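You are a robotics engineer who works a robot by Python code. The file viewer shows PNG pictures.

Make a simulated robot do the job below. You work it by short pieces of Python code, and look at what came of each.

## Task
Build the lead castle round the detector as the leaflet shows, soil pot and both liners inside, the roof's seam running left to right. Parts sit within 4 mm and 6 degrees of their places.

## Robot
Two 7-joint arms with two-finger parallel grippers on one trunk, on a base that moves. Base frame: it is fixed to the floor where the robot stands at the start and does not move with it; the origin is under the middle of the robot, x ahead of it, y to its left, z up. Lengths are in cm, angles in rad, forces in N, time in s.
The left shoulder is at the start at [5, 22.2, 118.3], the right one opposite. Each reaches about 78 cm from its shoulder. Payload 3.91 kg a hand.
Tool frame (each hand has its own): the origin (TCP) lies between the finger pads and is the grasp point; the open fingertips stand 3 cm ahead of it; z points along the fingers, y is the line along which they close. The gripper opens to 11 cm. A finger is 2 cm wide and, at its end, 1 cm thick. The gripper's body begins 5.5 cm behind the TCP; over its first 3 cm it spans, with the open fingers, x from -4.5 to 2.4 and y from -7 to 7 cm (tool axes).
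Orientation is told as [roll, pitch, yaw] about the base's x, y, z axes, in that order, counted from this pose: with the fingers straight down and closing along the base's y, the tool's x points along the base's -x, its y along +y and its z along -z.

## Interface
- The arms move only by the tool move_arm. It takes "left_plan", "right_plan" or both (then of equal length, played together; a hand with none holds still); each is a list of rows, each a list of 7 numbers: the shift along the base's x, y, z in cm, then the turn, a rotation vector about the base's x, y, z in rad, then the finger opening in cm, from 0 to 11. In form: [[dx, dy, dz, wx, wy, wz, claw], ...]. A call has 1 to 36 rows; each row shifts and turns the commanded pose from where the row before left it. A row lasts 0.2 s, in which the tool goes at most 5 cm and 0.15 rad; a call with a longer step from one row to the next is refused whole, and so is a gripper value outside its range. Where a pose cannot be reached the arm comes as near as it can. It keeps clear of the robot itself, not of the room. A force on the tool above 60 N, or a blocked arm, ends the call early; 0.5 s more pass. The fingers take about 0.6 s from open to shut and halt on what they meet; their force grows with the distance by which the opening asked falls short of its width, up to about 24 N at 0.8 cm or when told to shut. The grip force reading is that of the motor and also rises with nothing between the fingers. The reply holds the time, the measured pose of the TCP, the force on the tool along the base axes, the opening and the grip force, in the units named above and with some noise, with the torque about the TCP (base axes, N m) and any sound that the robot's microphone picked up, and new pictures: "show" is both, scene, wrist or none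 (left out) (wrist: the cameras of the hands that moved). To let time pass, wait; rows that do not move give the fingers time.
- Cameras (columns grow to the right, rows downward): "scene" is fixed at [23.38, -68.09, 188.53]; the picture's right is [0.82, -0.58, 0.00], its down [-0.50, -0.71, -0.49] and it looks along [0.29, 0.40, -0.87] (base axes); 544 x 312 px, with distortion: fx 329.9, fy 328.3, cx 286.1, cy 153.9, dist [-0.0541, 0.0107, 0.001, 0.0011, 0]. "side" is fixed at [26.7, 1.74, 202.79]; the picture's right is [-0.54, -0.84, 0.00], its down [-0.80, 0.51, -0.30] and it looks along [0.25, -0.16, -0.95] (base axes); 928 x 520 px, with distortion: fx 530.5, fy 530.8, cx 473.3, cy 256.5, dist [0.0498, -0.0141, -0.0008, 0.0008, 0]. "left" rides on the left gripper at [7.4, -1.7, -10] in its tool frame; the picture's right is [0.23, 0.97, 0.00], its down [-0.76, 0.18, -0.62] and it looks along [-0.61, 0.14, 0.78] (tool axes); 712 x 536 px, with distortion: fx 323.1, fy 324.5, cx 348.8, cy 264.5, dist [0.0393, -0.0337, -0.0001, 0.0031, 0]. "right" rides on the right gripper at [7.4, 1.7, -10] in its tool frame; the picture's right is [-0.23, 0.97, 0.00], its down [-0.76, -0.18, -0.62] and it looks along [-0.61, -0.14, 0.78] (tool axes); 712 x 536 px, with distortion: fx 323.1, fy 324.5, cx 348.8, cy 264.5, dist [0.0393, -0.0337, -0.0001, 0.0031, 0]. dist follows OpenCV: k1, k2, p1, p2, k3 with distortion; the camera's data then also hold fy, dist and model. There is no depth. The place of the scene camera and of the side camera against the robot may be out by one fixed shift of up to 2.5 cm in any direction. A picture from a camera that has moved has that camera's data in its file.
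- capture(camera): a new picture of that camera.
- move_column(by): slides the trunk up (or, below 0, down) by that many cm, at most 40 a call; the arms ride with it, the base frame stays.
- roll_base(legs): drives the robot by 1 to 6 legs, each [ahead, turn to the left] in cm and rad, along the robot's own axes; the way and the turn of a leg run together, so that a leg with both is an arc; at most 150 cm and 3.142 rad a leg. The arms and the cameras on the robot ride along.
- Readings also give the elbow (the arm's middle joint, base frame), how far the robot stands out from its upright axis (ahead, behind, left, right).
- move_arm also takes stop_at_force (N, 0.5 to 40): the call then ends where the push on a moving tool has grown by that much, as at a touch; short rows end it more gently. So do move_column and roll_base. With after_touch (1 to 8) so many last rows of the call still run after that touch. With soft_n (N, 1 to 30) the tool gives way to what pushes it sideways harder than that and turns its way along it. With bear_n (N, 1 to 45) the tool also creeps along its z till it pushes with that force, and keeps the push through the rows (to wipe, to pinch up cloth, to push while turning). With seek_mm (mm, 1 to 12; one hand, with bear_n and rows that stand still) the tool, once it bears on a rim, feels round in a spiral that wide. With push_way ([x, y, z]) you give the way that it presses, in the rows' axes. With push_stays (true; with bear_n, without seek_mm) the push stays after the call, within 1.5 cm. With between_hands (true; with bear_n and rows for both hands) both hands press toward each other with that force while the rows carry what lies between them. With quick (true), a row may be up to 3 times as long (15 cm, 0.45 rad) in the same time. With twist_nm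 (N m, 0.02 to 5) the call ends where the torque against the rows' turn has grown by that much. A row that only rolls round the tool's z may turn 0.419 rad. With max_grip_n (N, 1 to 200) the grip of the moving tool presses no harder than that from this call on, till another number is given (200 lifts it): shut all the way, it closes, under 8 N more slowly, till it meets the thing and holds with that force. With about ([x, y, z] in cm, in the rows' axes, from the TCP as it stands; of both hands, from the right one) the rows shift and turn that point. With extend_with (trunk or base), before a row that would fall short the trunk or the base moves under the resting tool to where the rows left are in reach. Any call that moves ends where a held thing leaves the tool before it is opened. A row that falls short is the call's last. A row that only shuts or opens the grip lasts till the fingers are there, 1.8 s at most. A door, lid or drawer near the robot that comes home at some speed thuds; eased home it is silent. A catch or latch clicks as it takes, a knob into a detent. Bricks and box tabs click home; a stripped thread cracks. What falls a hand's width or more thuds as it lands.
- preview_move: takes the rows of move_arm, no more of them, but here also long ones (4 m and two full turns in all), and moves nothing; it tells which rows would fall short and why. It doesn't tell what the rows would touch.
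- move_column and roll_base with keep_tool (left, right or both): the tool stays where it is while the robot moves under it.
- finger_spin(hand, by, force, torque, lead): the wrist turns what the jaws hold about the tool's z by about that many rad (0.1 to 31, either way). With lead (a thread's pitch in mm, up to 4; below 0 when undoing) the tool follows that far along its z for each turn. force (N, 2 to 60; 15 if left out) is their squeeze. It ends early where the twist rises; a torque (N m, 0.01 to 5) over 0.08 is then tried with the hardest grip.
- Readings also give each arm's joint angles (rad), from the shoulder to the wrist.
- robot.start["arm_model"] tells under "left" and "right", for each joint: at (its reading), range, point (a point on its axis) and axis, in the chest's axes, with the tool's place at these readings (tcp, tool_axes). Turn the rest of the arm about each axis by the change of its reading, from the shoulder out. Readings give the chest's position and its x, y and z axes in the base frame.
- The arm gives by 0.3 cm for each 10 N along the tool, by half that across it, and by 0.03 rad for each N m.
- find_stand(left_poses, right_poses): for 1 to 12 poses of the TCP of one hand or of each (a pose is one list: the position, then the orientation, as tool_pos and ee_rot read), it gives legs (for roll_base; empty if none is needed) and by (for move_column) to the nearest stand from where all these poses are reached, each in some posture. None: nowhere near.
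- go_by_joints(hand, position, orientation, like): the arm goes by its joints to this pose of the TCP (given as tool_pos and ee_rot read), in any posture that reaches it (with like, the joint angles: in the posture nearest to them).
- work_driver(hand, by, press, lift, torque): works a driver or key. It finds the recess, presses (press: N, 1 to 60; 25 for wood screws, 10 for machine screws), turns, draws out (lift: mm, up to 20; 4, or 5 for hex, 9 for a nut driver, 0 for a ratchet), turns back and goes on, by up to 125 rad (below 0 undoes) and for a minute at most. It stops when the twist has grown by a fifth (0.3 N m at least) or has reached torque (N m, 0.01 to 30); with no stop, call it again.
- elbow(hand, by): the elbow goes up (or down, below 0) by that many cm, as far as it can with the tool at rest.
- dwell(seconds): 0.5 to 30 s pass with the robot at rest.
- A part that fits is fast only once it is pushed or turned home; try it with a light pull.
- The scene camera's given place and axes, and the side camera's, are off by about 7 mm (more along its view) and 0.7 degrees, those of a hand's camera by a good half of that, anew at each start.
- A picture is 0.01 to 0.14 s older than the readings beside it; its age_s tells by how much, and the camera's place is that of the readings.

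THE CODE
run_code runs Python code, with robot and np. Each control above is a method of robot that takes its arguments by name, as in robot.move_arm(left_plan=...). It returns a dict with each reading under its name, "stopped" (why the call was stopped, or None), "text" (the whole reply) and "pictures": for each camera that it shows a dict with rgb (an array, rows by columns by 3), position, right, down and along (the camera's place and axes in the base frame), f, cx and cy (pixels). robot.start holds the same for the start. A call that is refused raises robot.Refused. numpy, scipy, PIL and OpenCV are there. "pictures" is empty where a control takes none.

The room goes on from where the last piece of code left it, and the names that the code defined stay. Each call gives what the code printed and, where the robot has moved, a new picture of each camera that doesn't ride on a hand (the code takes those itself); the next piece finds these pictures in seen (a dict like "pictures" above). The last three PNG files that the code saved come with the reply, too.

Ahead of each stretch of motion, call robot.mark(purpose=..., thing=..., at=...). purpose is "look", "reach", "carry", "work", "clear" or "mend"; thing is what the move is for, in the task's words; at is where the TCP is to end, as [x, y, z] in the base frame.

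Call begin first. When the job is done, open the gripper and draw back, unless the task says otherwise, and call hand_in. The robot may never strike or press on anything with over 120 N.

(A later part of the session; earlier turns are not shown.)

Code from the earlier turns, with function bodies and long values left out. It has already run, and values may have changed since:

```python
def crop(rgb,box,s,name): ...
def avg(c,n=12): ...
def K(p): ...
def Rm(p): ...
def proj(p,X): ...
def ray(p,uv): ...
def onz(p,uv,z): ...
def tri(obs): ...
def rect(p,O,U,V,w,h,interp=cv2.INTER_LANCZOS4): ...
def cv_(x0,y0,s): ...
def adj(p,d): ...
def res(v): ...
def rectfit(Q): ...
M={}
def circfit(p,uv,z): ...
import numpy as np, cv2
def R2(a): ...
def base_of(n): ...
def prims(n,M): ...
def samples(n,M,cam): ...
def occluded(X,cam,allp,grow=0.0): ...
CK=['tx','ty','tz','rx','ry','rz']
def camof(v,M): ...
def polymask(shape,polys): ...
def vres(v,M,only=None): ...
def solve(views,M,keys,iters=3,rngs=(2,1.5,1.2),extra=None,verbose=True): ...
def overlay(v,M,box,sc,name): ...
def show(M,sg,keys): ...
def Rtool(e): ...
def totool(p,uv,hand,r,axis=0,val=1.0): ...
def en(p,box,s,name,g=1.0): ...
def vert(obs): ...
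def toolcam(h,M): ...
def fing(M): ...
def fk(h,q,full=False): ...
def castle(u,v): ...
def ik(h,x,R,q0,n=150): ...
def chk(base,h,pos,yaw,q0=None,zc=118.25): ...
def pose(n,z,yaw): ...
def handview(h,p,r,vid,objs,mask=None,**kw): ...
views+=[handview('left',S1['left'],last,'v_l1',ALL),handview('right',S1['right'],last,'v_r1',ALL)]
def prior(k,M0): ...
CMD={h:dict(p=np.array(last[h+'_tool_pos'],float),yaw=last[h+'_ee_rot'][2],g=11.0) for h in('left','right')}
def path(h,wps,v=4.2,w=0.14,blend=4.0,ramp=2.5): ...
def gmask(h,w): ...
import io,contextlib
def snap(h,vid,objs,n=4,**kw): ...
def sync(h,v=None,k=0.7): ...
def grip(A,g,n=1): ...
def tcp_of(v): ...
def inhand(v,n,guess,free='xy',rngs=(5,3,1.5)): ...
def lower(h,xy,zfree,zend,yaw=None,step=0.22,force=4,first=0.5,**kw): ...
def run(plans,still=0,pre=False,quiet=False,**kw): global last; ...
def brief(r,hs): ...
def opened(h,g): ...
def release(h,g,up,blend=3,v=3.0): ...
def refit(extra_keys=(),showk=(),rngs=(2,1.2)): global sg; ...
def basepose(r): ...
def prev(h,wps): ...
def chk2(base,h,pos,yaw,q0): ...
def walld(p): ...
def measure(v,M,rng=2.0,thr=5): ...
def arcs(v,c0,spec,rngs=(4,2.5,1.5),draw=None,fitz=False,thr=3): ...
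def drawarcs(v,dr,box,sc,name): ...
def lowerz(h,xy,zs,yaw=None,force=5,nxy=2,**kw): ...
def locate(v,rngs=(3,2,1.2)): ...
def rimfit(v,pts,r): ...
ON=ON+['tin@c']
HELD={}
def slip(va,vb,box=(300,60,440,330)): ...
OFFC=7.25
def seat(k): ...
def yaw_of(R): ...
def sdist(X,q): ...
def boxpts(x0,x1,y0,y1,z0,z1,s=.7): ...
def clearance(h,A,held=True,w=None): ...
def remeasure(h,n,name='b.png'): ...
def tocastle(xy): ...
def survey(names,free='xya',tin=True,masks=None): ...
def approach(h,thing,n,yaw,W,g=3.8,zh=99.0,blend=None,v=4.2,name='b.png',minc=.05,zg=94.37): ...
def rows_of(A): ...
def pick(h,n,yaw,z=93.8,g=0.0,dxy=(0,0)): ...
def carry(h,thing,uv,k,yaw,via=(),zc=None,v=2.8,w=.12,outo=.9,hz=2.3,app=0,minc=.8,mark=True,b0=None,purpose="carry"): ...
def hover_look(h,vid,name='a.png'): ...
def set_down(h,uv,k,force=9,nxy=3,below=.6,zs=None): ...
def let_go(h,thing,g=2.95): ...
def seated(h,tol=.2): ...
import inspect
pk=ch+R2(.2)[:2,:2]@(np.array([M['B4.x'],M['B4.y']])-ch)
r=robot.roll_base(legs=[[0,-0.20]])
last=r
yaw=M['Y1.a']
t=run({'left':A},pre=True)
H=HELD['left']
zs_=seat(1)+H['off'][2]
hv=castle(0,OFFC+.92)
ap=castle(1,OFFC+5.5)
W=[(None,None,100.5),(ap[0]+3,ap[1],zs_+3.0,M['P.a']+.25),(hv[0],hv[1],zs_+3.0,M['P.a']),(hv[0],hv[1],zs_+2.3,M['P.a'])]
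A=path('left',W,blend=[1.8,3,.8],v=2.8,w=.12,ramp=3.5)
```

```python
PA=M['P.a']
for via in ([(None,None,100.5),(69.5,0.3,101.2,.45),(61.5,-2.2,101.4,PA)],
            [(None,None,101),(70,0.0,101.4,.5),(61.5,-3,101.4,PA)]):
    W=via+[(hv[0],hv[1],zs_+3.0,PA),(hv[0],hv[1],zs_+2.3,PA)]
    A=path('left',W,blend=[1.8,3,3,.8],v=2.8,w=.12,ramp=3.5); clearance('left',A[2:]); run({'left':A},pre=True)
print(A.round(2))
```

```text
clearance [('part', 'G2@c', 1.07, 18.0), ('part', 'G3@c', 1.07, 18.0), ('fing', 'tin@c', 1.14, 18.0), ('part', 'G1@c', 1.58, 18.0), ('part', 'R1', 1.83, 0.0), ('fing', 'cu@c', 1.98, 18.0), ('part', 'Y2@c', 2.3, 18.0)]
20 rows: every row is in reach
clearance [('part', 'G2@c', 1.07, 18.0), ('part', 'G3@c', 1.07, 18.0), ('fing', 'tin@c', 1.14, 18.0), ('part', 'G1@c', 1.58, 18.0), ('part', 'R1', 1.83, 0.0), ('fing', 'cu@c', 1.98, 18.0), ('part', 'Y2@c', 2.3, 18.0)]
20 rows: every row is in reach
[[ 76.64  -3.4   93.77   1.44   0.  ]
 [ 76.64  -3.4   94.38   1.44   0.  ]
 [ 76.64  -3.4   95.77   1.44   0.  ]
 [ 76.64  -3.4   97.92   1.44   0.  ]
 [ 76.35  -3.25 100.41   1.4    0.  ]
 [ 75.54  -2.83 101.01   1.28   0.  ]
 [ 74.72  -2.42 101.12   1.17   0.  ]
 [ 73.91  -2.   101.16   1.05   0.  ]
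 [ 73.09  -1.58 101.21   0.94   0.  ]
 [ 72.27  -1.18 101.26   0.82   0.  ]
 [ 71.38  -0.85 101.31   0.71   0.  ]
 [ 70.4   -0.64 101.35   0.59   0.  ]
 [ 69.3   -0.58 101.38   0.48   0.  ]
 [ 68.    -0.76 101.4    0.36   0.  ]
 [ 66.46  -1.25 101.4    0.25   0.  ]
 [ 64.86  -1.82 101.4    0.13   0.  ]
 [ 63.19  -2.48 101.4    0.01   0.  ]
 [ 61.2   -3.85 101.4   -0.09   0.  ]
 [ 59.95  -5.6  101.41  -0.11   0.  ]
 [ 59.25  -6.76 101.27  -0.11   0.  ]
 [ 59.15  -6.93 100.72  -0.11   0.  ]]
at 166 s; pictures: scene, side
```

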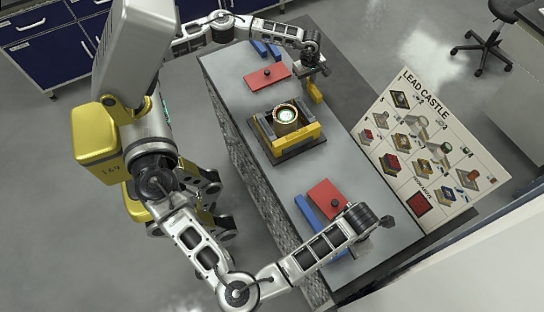

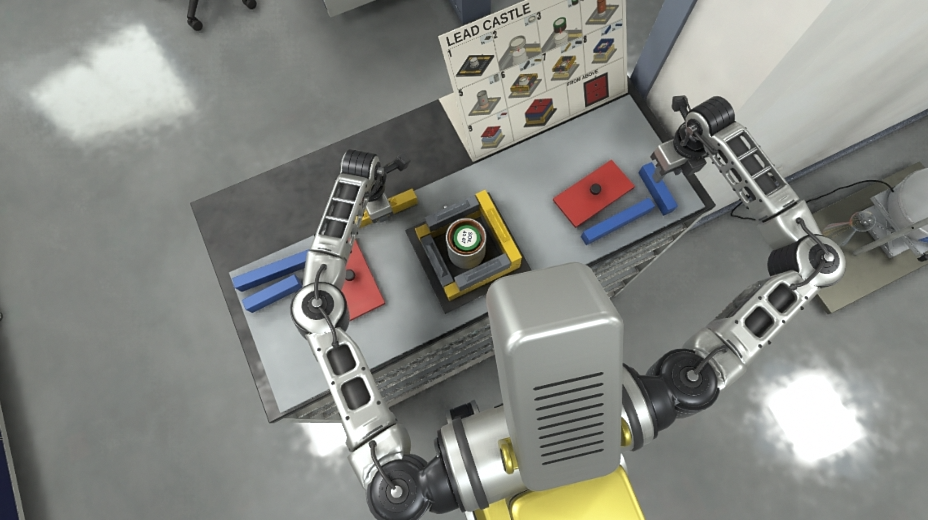

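```python
v=carry('left','long yellow brick',(0,OFFC+.02),1,PA,via=[(None,None,101),(70,0.0,101.4,.5),(61.5,-3,101.4,PA)],zc=zs_+3.0)
```

```text
clearance [('part', 'G2@c', 1.07, 18.0), ('part', 'G3@c', 1.07, 18.0), ('fing', 'tin@c', 1.14, 18.0), ('part', 'G1@c', 1.58, 18.0), ('part', 'R1', 1.83, 0.0), ('fing', 'cu@c', 1.98, 18.0), ('part', 'Y2@c', 2.3, 18.0)]
20 rows: every row is in reach
left pos [72.71, -1.62, 101.24] err [0. 0. 0.] rot [-0.007, -0.006, 0.876] F [-0.9, 0.4, -0.2] T [0.01, -0.02, 0.04] w 0.0 gf 13.5 
   q [1.677, 0.433, -1.689, 1.171, -1.461, 1.534, -1.307] elb [54.33, 20.84, 121.07]
   t 168.3 chest [14.95, -3.76, 118.28] []
Traceback (most recent call last):
  File "code76", line 1, in <module>
    v=carry('left','long yellow brick',(0,OFFC+.02),1,PA,via=[(None,None,101),(70,0.0,101.4,.5),(61.5,-3,101.4,PA)],zc=zs_+3.0)
  File "code61", line 20, in carry
    r=run({h:A}); assert not r['stopped'], r['stopped']
                         ^^^^^^^^^^^^^^^^
AssertionError: stopped in row 10 (left hand): the held thing left the tool; the commanded pose is now the measured one
at 168 s; pictures: scene, side
```

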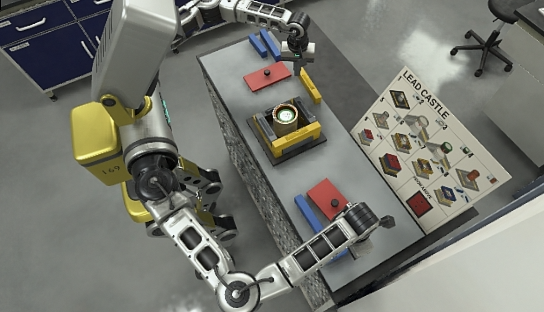

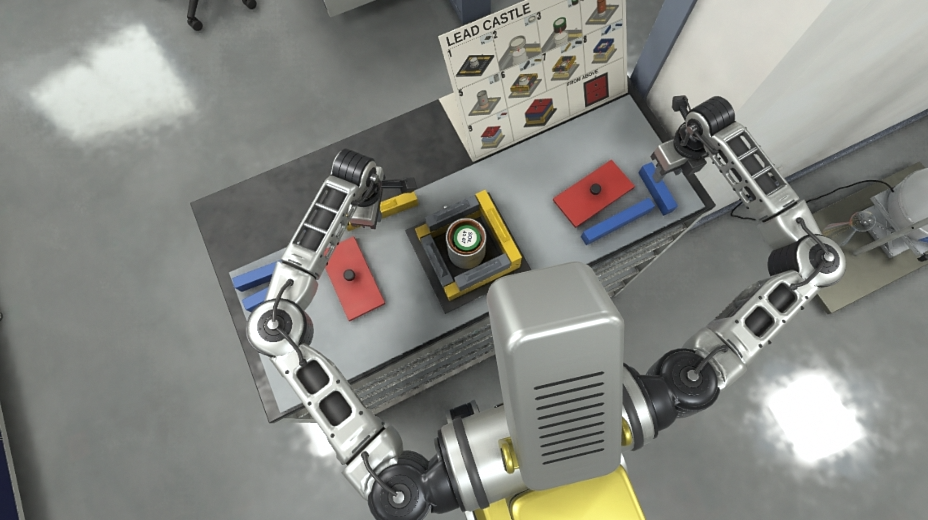

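```python
print(last['text'][:200]); print([k for k in last if 'sound' in k or 'hear' in k])
with contextlib.redirect_stdout(io.StringIO()): pl=avg('left',4); ps=avg('side',6); pc=avg('scene',6)
en(pl,(0,0,712,536),1.6,'a.png'); en(ps,(310,150,470,270),7,'b.png'); en(pc,(260,30,360,130),8,'c.png')
print(last['text'])
```

```text
t: 168.3
left_tool_pos: [72.71, -1.62, 101.24]
left_ee_rot: [-0.007, -0.006, 0.876]
left_ft_force: [-0.9, 0.4, -0.2]
left_torque: [0.01, -0.02, 0.04]
left_grip_width: 0.0
left_grasp_force: 13.5
left_j
[]
t: 168.3
left_tool_pos: [72.71, -1.62, 101.24]
left_ee_rot: [-0.007, -0.006, 0.876]
left_ft_force: [-0.9, 0.4, -0.2]
left_torque: [0.01, -0.02, 0.04]
left_grip_width: 0.0
left_grasp_force: 13.5
left_joint angles: [1.677, 0.433, -1.689, 1.171, -1.461, 1.534, -1.307]
left_elbow: [54.33, 20.84, 121.07]
right_tool_pos: [47.65, -58.59, 101.25]
right_ee_rot: [0.002, 0.012, 2.981]
right_ft_force: [-0.2, -0.9, -0.3]
right_torque: [-0.01, 0.04, 0.02]
right_grip_width: 3.62
right_grasp_force: 0.1
right_joint angles: [1.44, 1.269, -1.332, 1.491, -1.623, 1.67, 0.147]
right_elbow: [18.9, -55.96, 117.21]
left joints allow a turn about the tool's z of: [1.571, -4.363]
trunk travel left (down, up): [-42.4, 5.8]
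robot x, y, heading: [14.66, -3.85, -0.229]
stands out: [61.7, 29.3, 39.5, 55.8]
chest position: [14.95, -3.76, 118.28]
chest axes: [[0.9741, -0.226, -0.0003], [0.226, 0.9741, 0.0003], [0.0002, -0.0004, 1.0]]
stops so far: 1
stopped in row 10 (left hand): the held thing left the tool; the commanded pose is now the measured one
at 168 s; pictures: a.png, b.png, c.png
```

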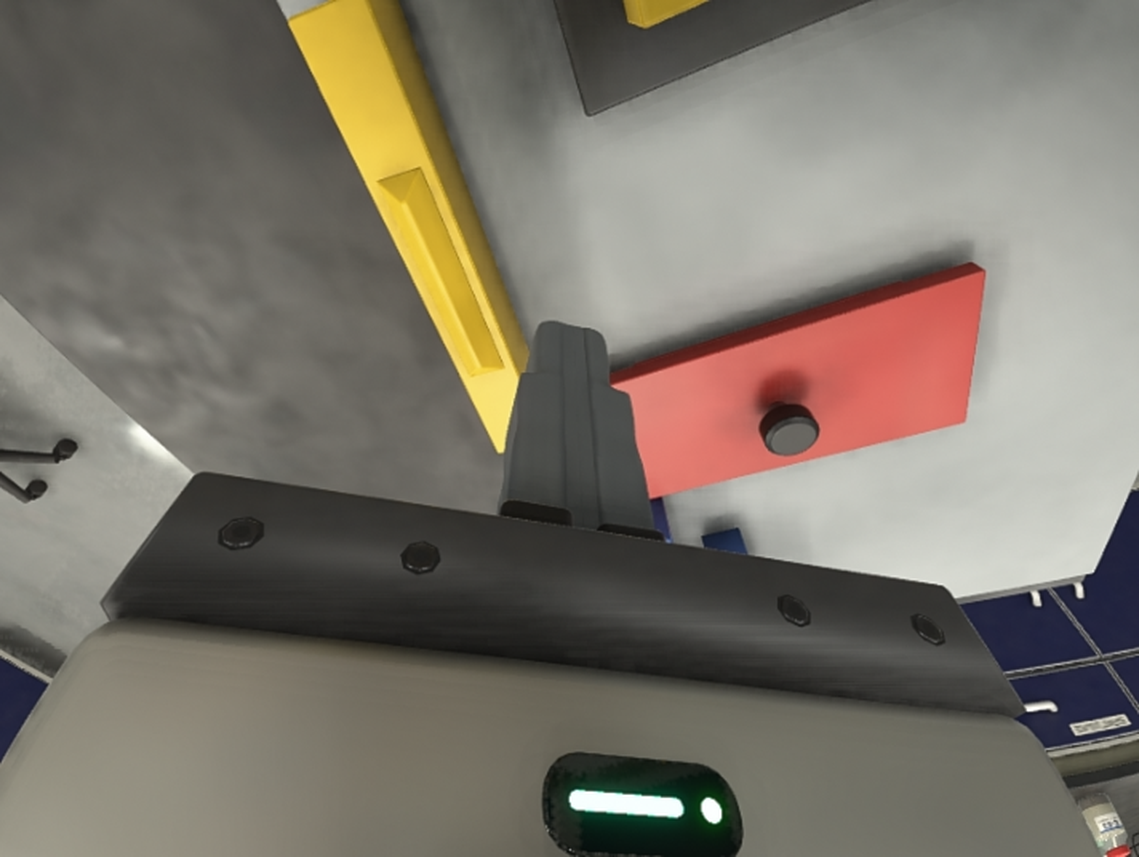

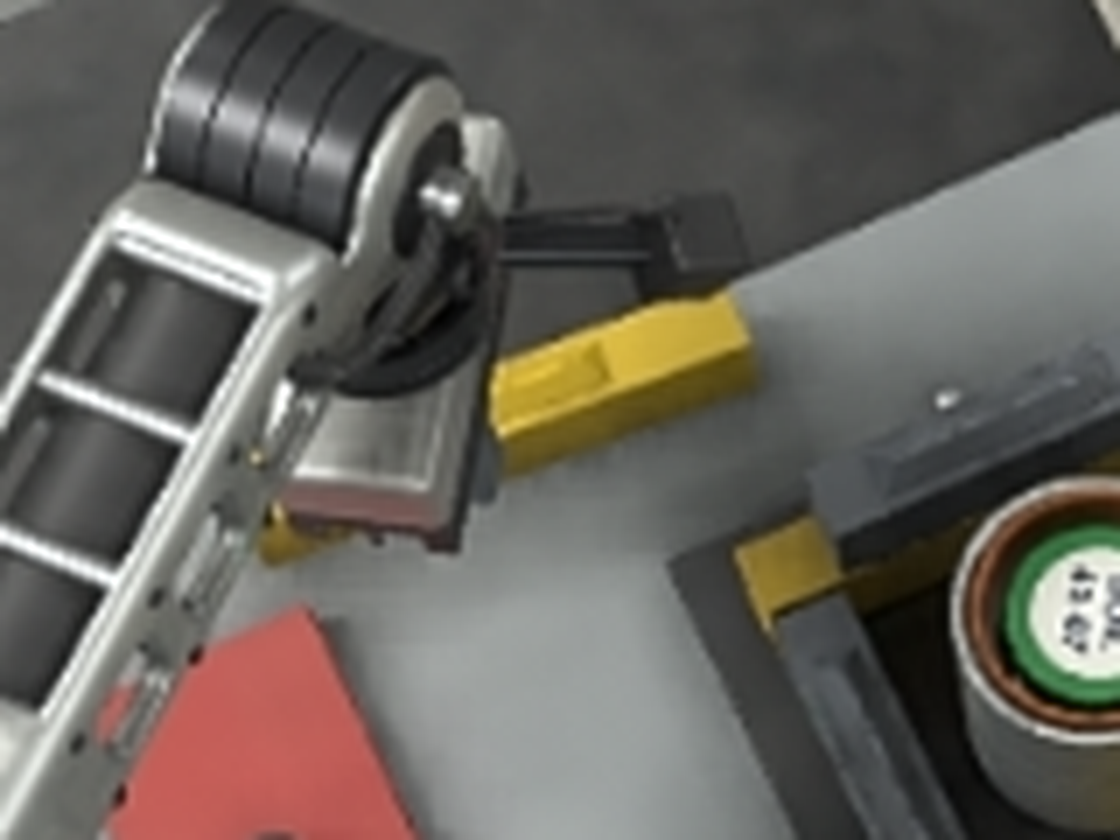

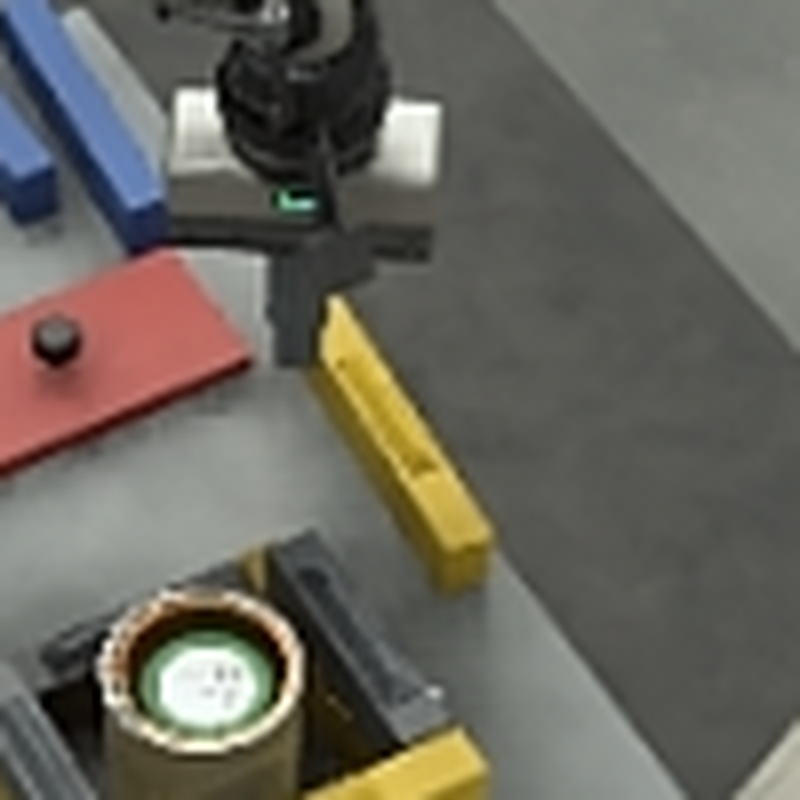

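```python
old=np.array([M['Y1.'+k] for k in 'xya']); 
for k in 'xyza': M['Y1b.'+k]=M.get('Y1.'+k,M['z0'])
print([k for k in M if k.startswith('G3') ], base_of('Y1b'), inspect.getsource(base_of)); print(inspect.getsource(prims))
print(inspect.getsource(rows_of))
```

```text
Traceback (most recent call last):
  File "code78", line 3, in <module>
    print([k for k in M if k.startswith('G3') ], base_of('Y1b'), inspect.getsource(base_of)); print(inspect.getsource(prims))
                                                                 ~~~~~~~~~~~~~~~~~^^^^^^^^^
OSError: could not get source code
at 168 s; pictures: none, as the robot has not moved
```

```python
print([k for k in M if k.startswith('G3') or k.startswith('Y1')], base_of('Y1b'), base_of('Y1@2'))
print(np.array(rows_of(A)).round(3)[:8])
for k in 'xyza': M.pop('Y1b.'+k,None)
for k,x in zip('xyza',[old[0]-.3,old[1]+.1,M['z0'],old[2]-.03]): M['Y1@2.'+k]=x
ON.append('Y1@2')
v=snap('left','v_Y1drop',ON,n=4); v['skip']=[m for m in ON if '@' in m and m!='Y1@2']
overlay(v,M,(0,0,712,400),2.0,'a.png')
```

```text
['Y1.x', 'Y1.y', 'Y1.a', 'G3.x', 'G3.y', 'G3.a', 'G3@h.x', 'G3@h.y', 'G3@h.z', 'G3@h.a', 'G3@f.x', 'G3@f.y', 'G3@f.a', 'G3@c.x', 'G3@c.y', 'G3@c.z', 'G3@c.a', 'Y1b.x', 'Y1b.y', 'Y1b.z', 'Y1b.a'] Y1b Y1
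[[ 0.    0.    0.62  0.    0.    0.    0.  ]
 [ 0.    0.    1.39  0.    0.    0.    0.  ]
 [ 0.    0.    2.15  0.    0.    0.    0.  ]
 [-0.28  0.15  2.48  0.    0.   -0.04  0.  ]
 [-0.81  0.42  0.6   0.    0.   -0.12  0.  ]
 [-0.81  0.42  0.1   0.    0.   -0.12  0.  ]
 [-0.81  0.42  0.05  0.    0.   -0.12  0.  ]
 [-0.81  0.42  0.05  0.    0.   -0.12  0.  ]]
at 168 s; pictures: a.png
```

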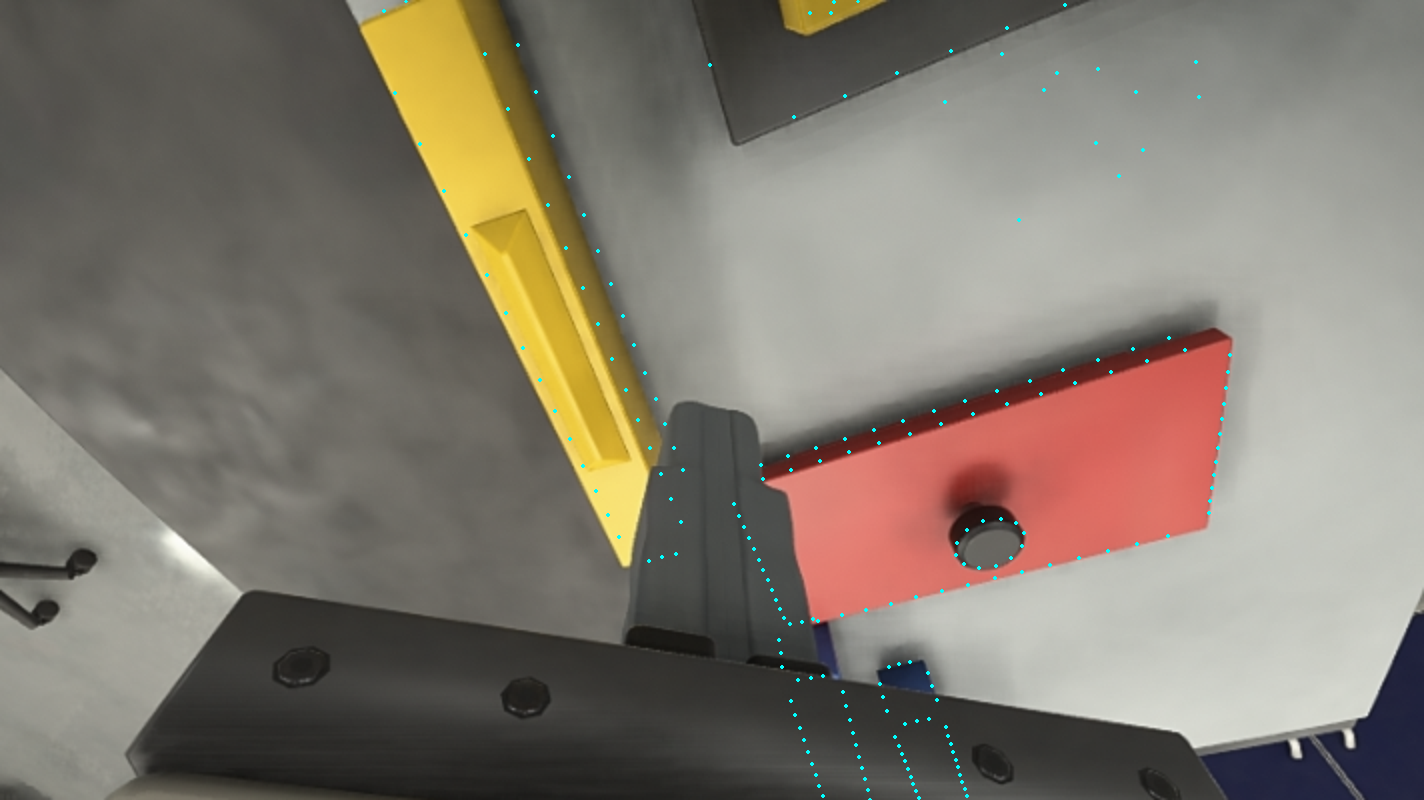

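```python
M['Y1@2.x'],M['Y1@2.y'],M['Y1@2.a']=old[0],old[1]+.2,old[2]
ks=['Y1@2.'+k for k in 'xya']+[v['id']+'.'+k for k in CK]
sg=solve([v],M,ks,rngs=(8,5,3,2,1.2),verbose=False); show(M,sg,ks); new=np.array([M[k] for k in ks[:3]]); print('moved by',new[:2]-old[:2],np.degrees(new[2]-old[2]))
overlay(v,M,(0,0,712,400),2.0,'a.png'); views.append(v)
g=HELD['left']['vg']; en(g['p'],(250,0,560,360),3.5,'b.png')
```

```text
Y1@2.x 76.63±0.18; Y1@2.y -3.33±0.98; Y1@2.a 79.60±0.17; v_Y1drop.tx 0.00±0.03; v_Y1drop.ty -0.10±0.03; v_Y1drop.tz 0.00±0.03; v_Y1drop.rx -0.02±0.06; v_Y1drop.ry -0.01±0.06; v_Y1drop.rz 0.00±0.06
moved by [-0.01  0.2 ] -2.9218102269122626
at 168 s; pictures: a.png, b.png
```

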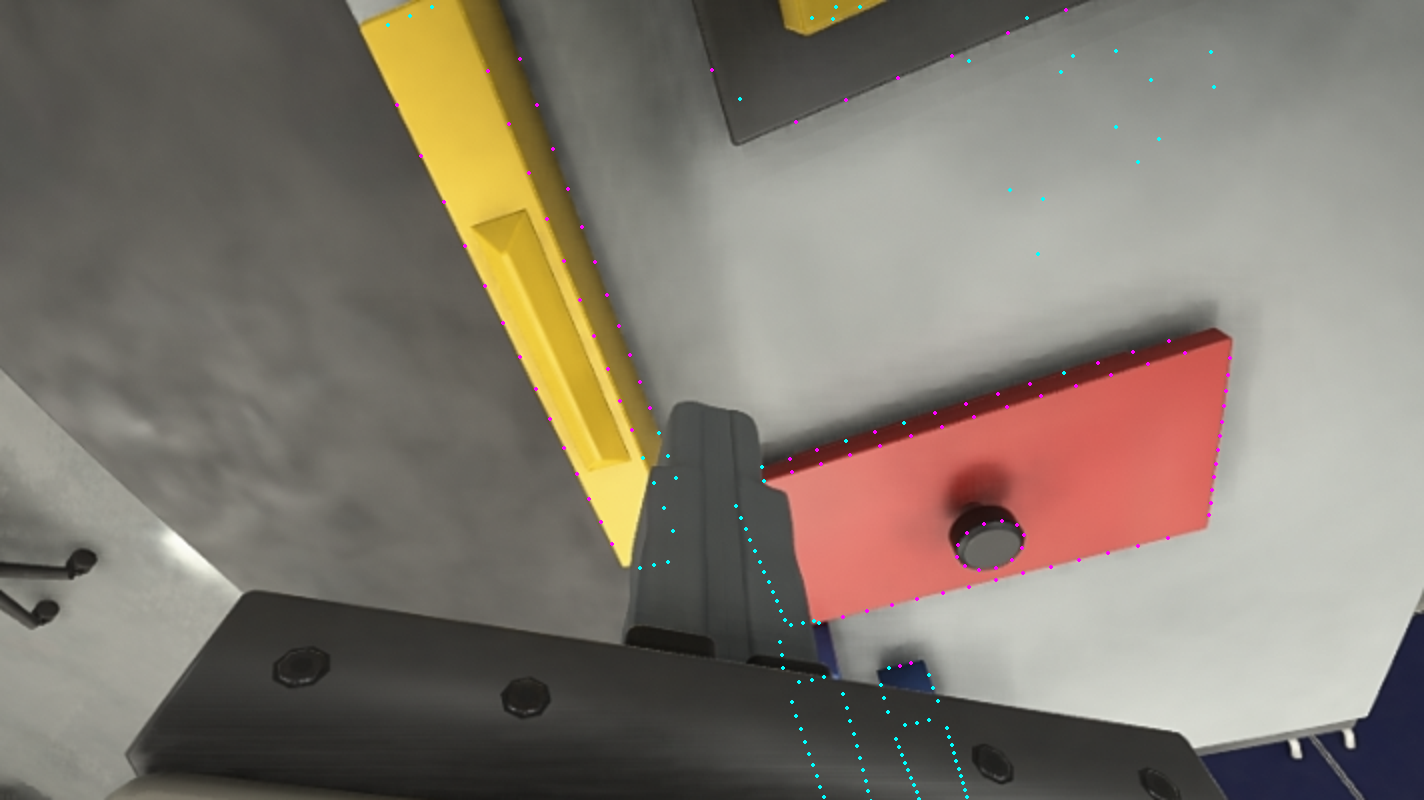

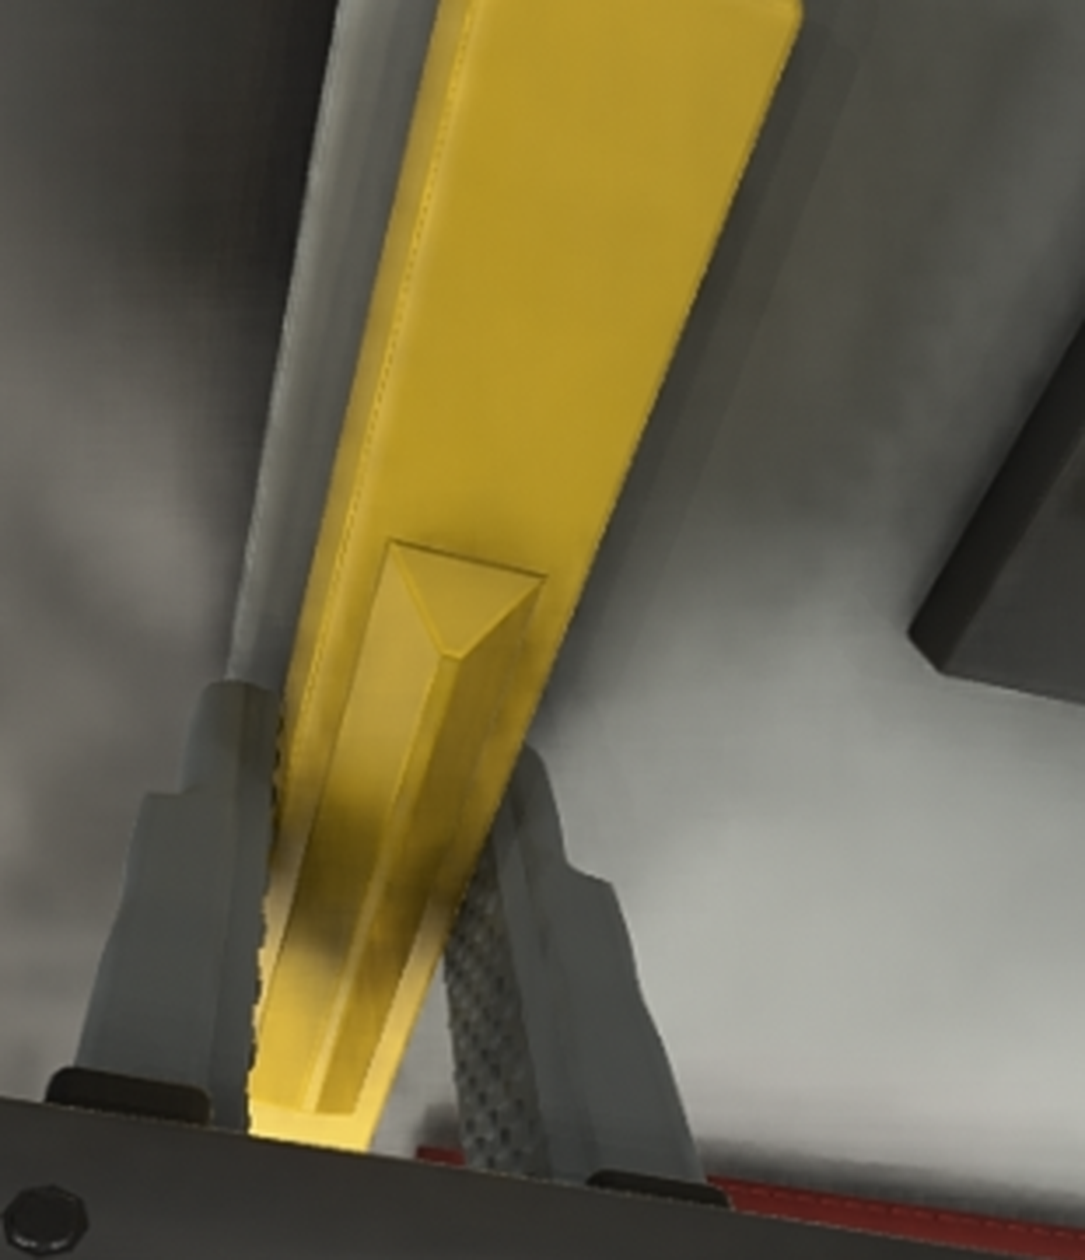

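```python
n='Y1@2'; yaw=M[n+'.a']
A=path('left',[(M[n+'.x'],M[n+'.y'],99.3,yaw)],v=4.2); A[1:,4]=4.2
c=clearance('left',A,held=False); t=run({'left':A},pre=True); assert 'every row' in t and c>1
robot.mark(purpose="mend",thing="long yellow brick",at=[M[n+'.x'],M[n+'.y'],93.7])
run({'left':A})
h='left'
v_=snap(h,'v_aY1b',ON,n=4); v_['skip']=[m for m in ON if '@' in m and m!=n]; views.append(v_)
ks=[n+'.'+k for k in 'xya']+[v_['id']+'.'+k for k in CK]; old=np.array([M[k] for k in ks[:3]])
sg=solve([u for u in views if n in u['objs']],M,ks,rngs=(6,4,2,1.2),verbose=False); show(M,sg,ks); print('moved by',np.array([M[k] for k in ks[:3]])-old)
p,R=tcp_of(v_); y=yaw_of(R); CMD[h]['yaw']=y+2*np.pi*np.round((CMD[h]['yaw']-y)/(2*np.pi)); CMD[h]['p']=p.copy()
overlay(v_,M,(0,0,712,400),2.0,'a.png')
```

```text
clearance [('fing', 'Y1@2', 2.7, 4.7), ('fing', 'P', 6.5, 6.0), ('fing', 'Y2@c', 7.03, 4.2), ('fing', 'R1', 7.71, 2.4), ('fing', 'G2@c', 8.7, 6.0), ('fing', 'G1@c', 8.71, 2.9)]
6 rows: every row is in reach
left pos [76.41, -3.23, 99.41] err [-0.22  0.1   0.11] rot [-0.007, -0.005, 1.392] F [-0.2, -0.8, 0.6] T [0.02, -0.01, 0.01] w 4.23 gf 0.0 
   q [1.625, 0.264, -1.702, 0.829, -1.461, 1.517, -0.962] elb [54.7, 15.83, 119.37]
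   t 169.8 chest [14.94, -3.72, 118.28] []
Y1@2.x 76.60±0.01; Y1@2.y -3.54±0.03; Y1@2.a 79.57±0.12; v_aY1b.tx 0.06±0.02; v_aY1b.ty 0.02±0.03; v_aY1b.tz -0.05±0.04; v_aY1b.rx 0.01±0.06; v_aY1b.ry -0.04±0.06; v_aY1b.rz -0.01±0.06
moved by [-0.03 -0.21 -0.  ]
at 170 s; pictures: scene, side, a.png
```

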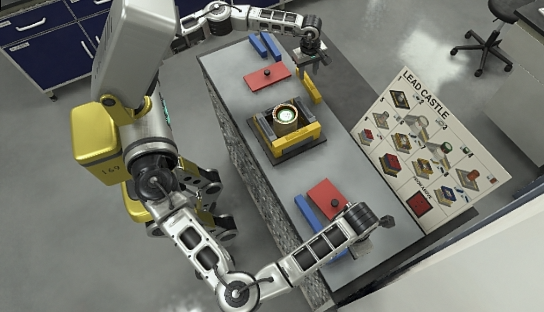

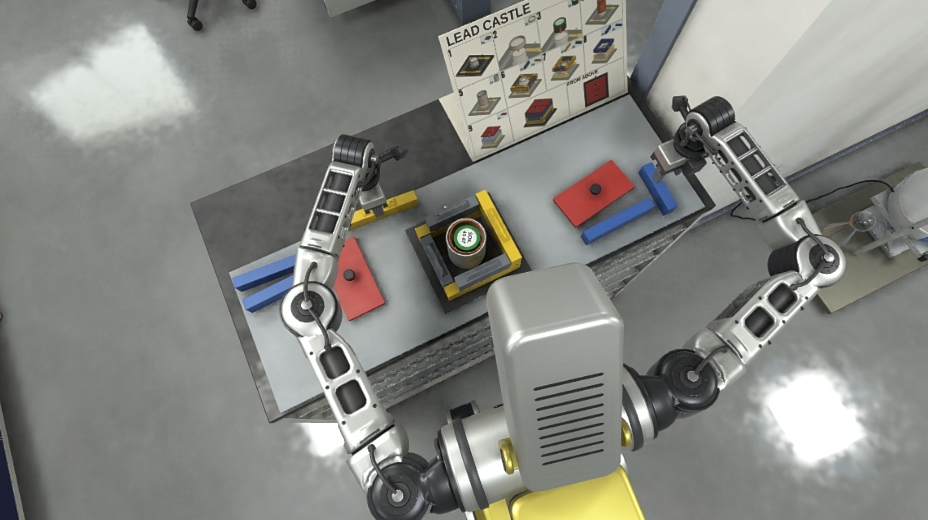

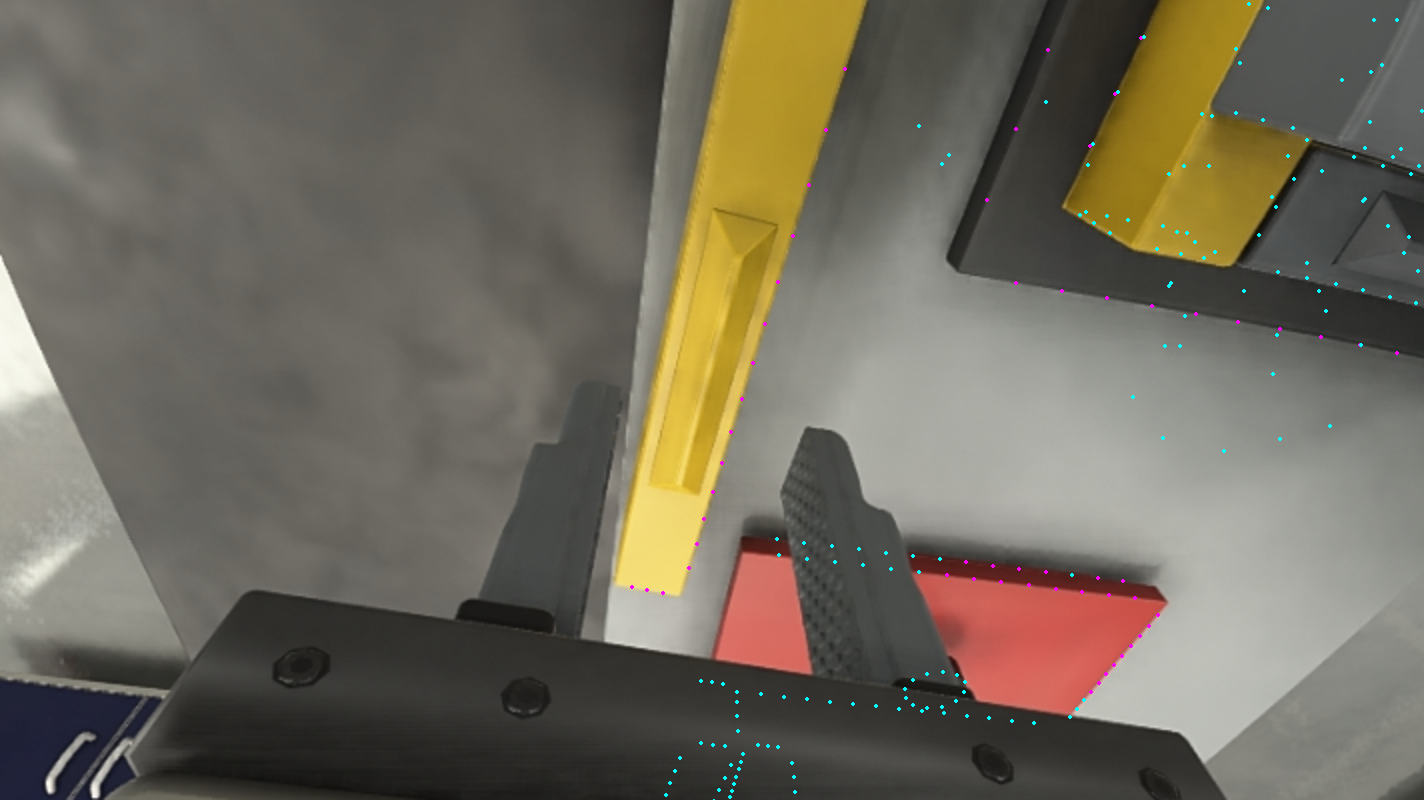

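```python
vg=pick('left',n,M[n+'.a'],z=93.6)
robot.mark(purpose="mend",thing="long yellow brick",at=[*castle(0,OFFC),98.3])
c=CMD['left']['p']
A=path('left',[(None,None,c[2]+1.8)],v=.8,ramp=1.5); r=run({'left':A},still=2); print(r['stopped'])
vl=snap('left','v_lY1',ON,n=4); slip(vg,vl,(280,20,420,330))
```

```text
clearance [('fing', 'Y1@2', 0.91, 2.1), ('fing', 'P', 4.0, 3.4), ('body', 'Y1@2', 5.02, 4.0), ('body', 'Y2@c', 5.88, 4.0), ('body', 'G2@c', 6.23, 4.0), ('fing', 'Y2@c', 6.45, 2.9), ('fing', 'R1', 6.56, 3.2)]
left pos [76.57, -3.62, 93.67] err [-0.03 -0.08  0.07] rot [-0.002, -0.003, 1.391] F [-1.7, -0.3, -0.4] T [0.0, 0.14, 0.06] w 2.44 gf 24.0 
   q [1.525, 0.227, -1.723, 0.764, -1.489, 1.428, -0.988] elb [54.42, 14.8, 116.68]
   t 171.9 chest [14.92, -3.73, 118.28] []
[('v_gY1556', 25, 0.61)]
view offset [ 0.05 -0.01 -0.01] [ 0.   -0.02 -0.02]
offset in tool [0.01 0.02 3.61]
left pos [76.65, -3.63, 95.61] err [ 0.04 -0.09  0.21] rot [-0.005, -0.004, 1.387] F [0.1, -0.5, -15.6] T [0.0, 0.02, -0.03] w 2.44 gf 23.8 
   q [1.559, 0.239, -1.714, 0.798, -1.484, 1.456, -0.97] elb [54.48, 15.22, 117.68]
   t 173.9 chest [15.1, -3.68, 118.33] []
None
at 174 s; pictures: scene, side, b.png
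```

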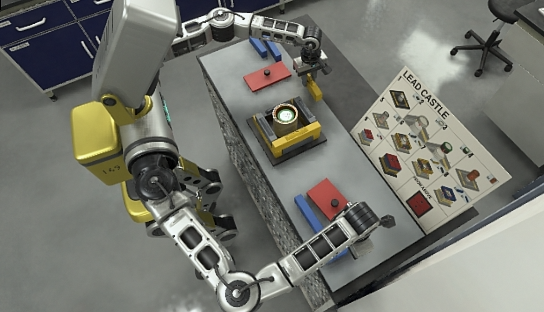

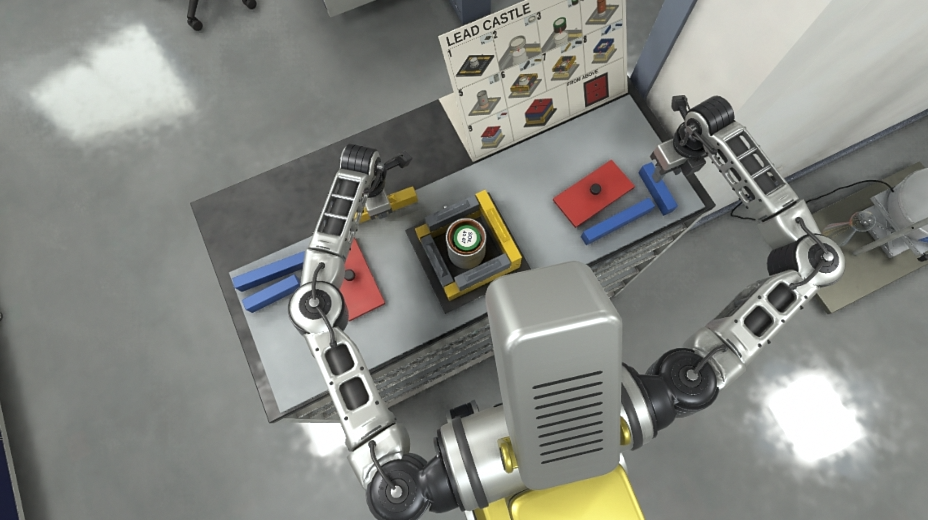

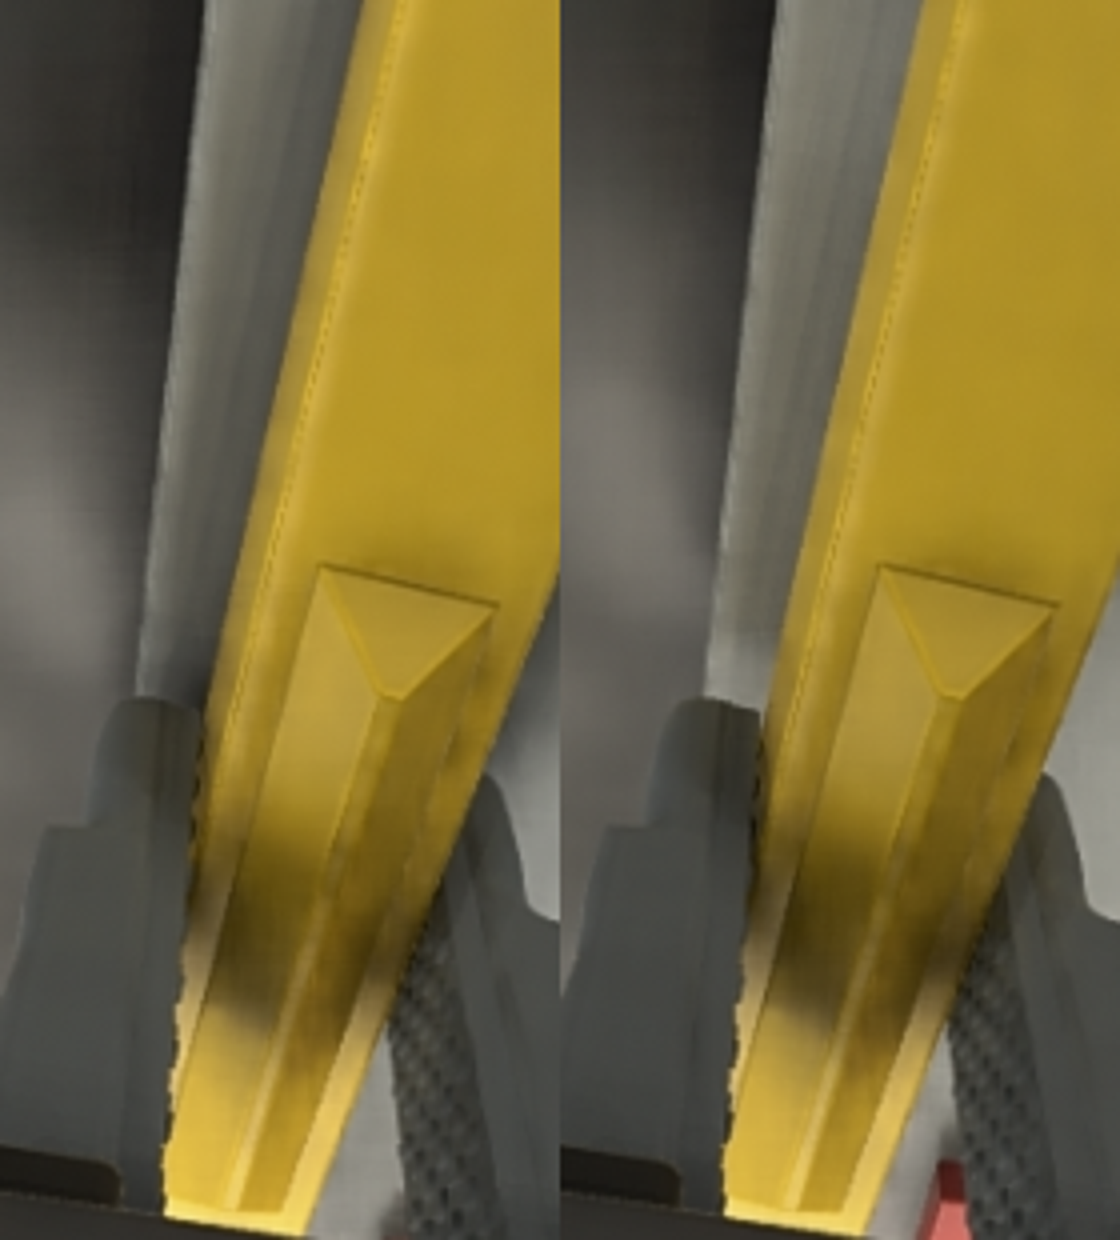

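```python
H=HELD['left']; zs_=seat(1)+H['off'][2]
v=carry('left','long yellow brick',(0,OFFC+.02),1,PA,via=[(76.0,-3.1,100.2,CMD['left']['yaw']-.06),(70,0.0,101.2,.5),(61.5,-3,101.2,PA)],zc=zs_+3.0,v=2.0,w=.11,b0=2.5)
```

```text
clearance [('part', 'G2@c', 1.08, 18.0), ('part', 'G3@c', 1.08, 18.0), ('fing', 'tin@c', 1.12, 18.0), ('part', 'G1@c', 1.58, 18.0), ('fing', 'cu@c', 1.96, 18.0), ('fing', 'G1@c', 2.19, 18.0), ('part', 'Y2@c', 2.3, 18.0)]
20 rows: every row is in reach
left pos [59.15, -7.12, 100.41] err [ 0.   -0.19 -0.15] rot [-0.005, -0.003, -0.11] F [0.2, 0.1, -16.4] T [0.01, 0.03, -0.01] w 2.44 gf 23.9 
   q [1.67, 0.452, -1.653, 1.702, -1.492, 1.517, -1.778] elb [54.13, 21.41, 120.9]
   t 178.2 chest [15.07, -3.68, 118.31] []
[('v_hY1568', 153, 0.19)]
view offset [-0.04  0.01 -0.09] [ 0.09 -0.01 -0.09]
tcp [ 59.18  -7.1  100.39] part in castle frame [0.06 8.   5.5 ] yaw rel -0.04 tilt [ 0. -0.]
at 178 s; pictures: scene, side, a.png, b.png
```

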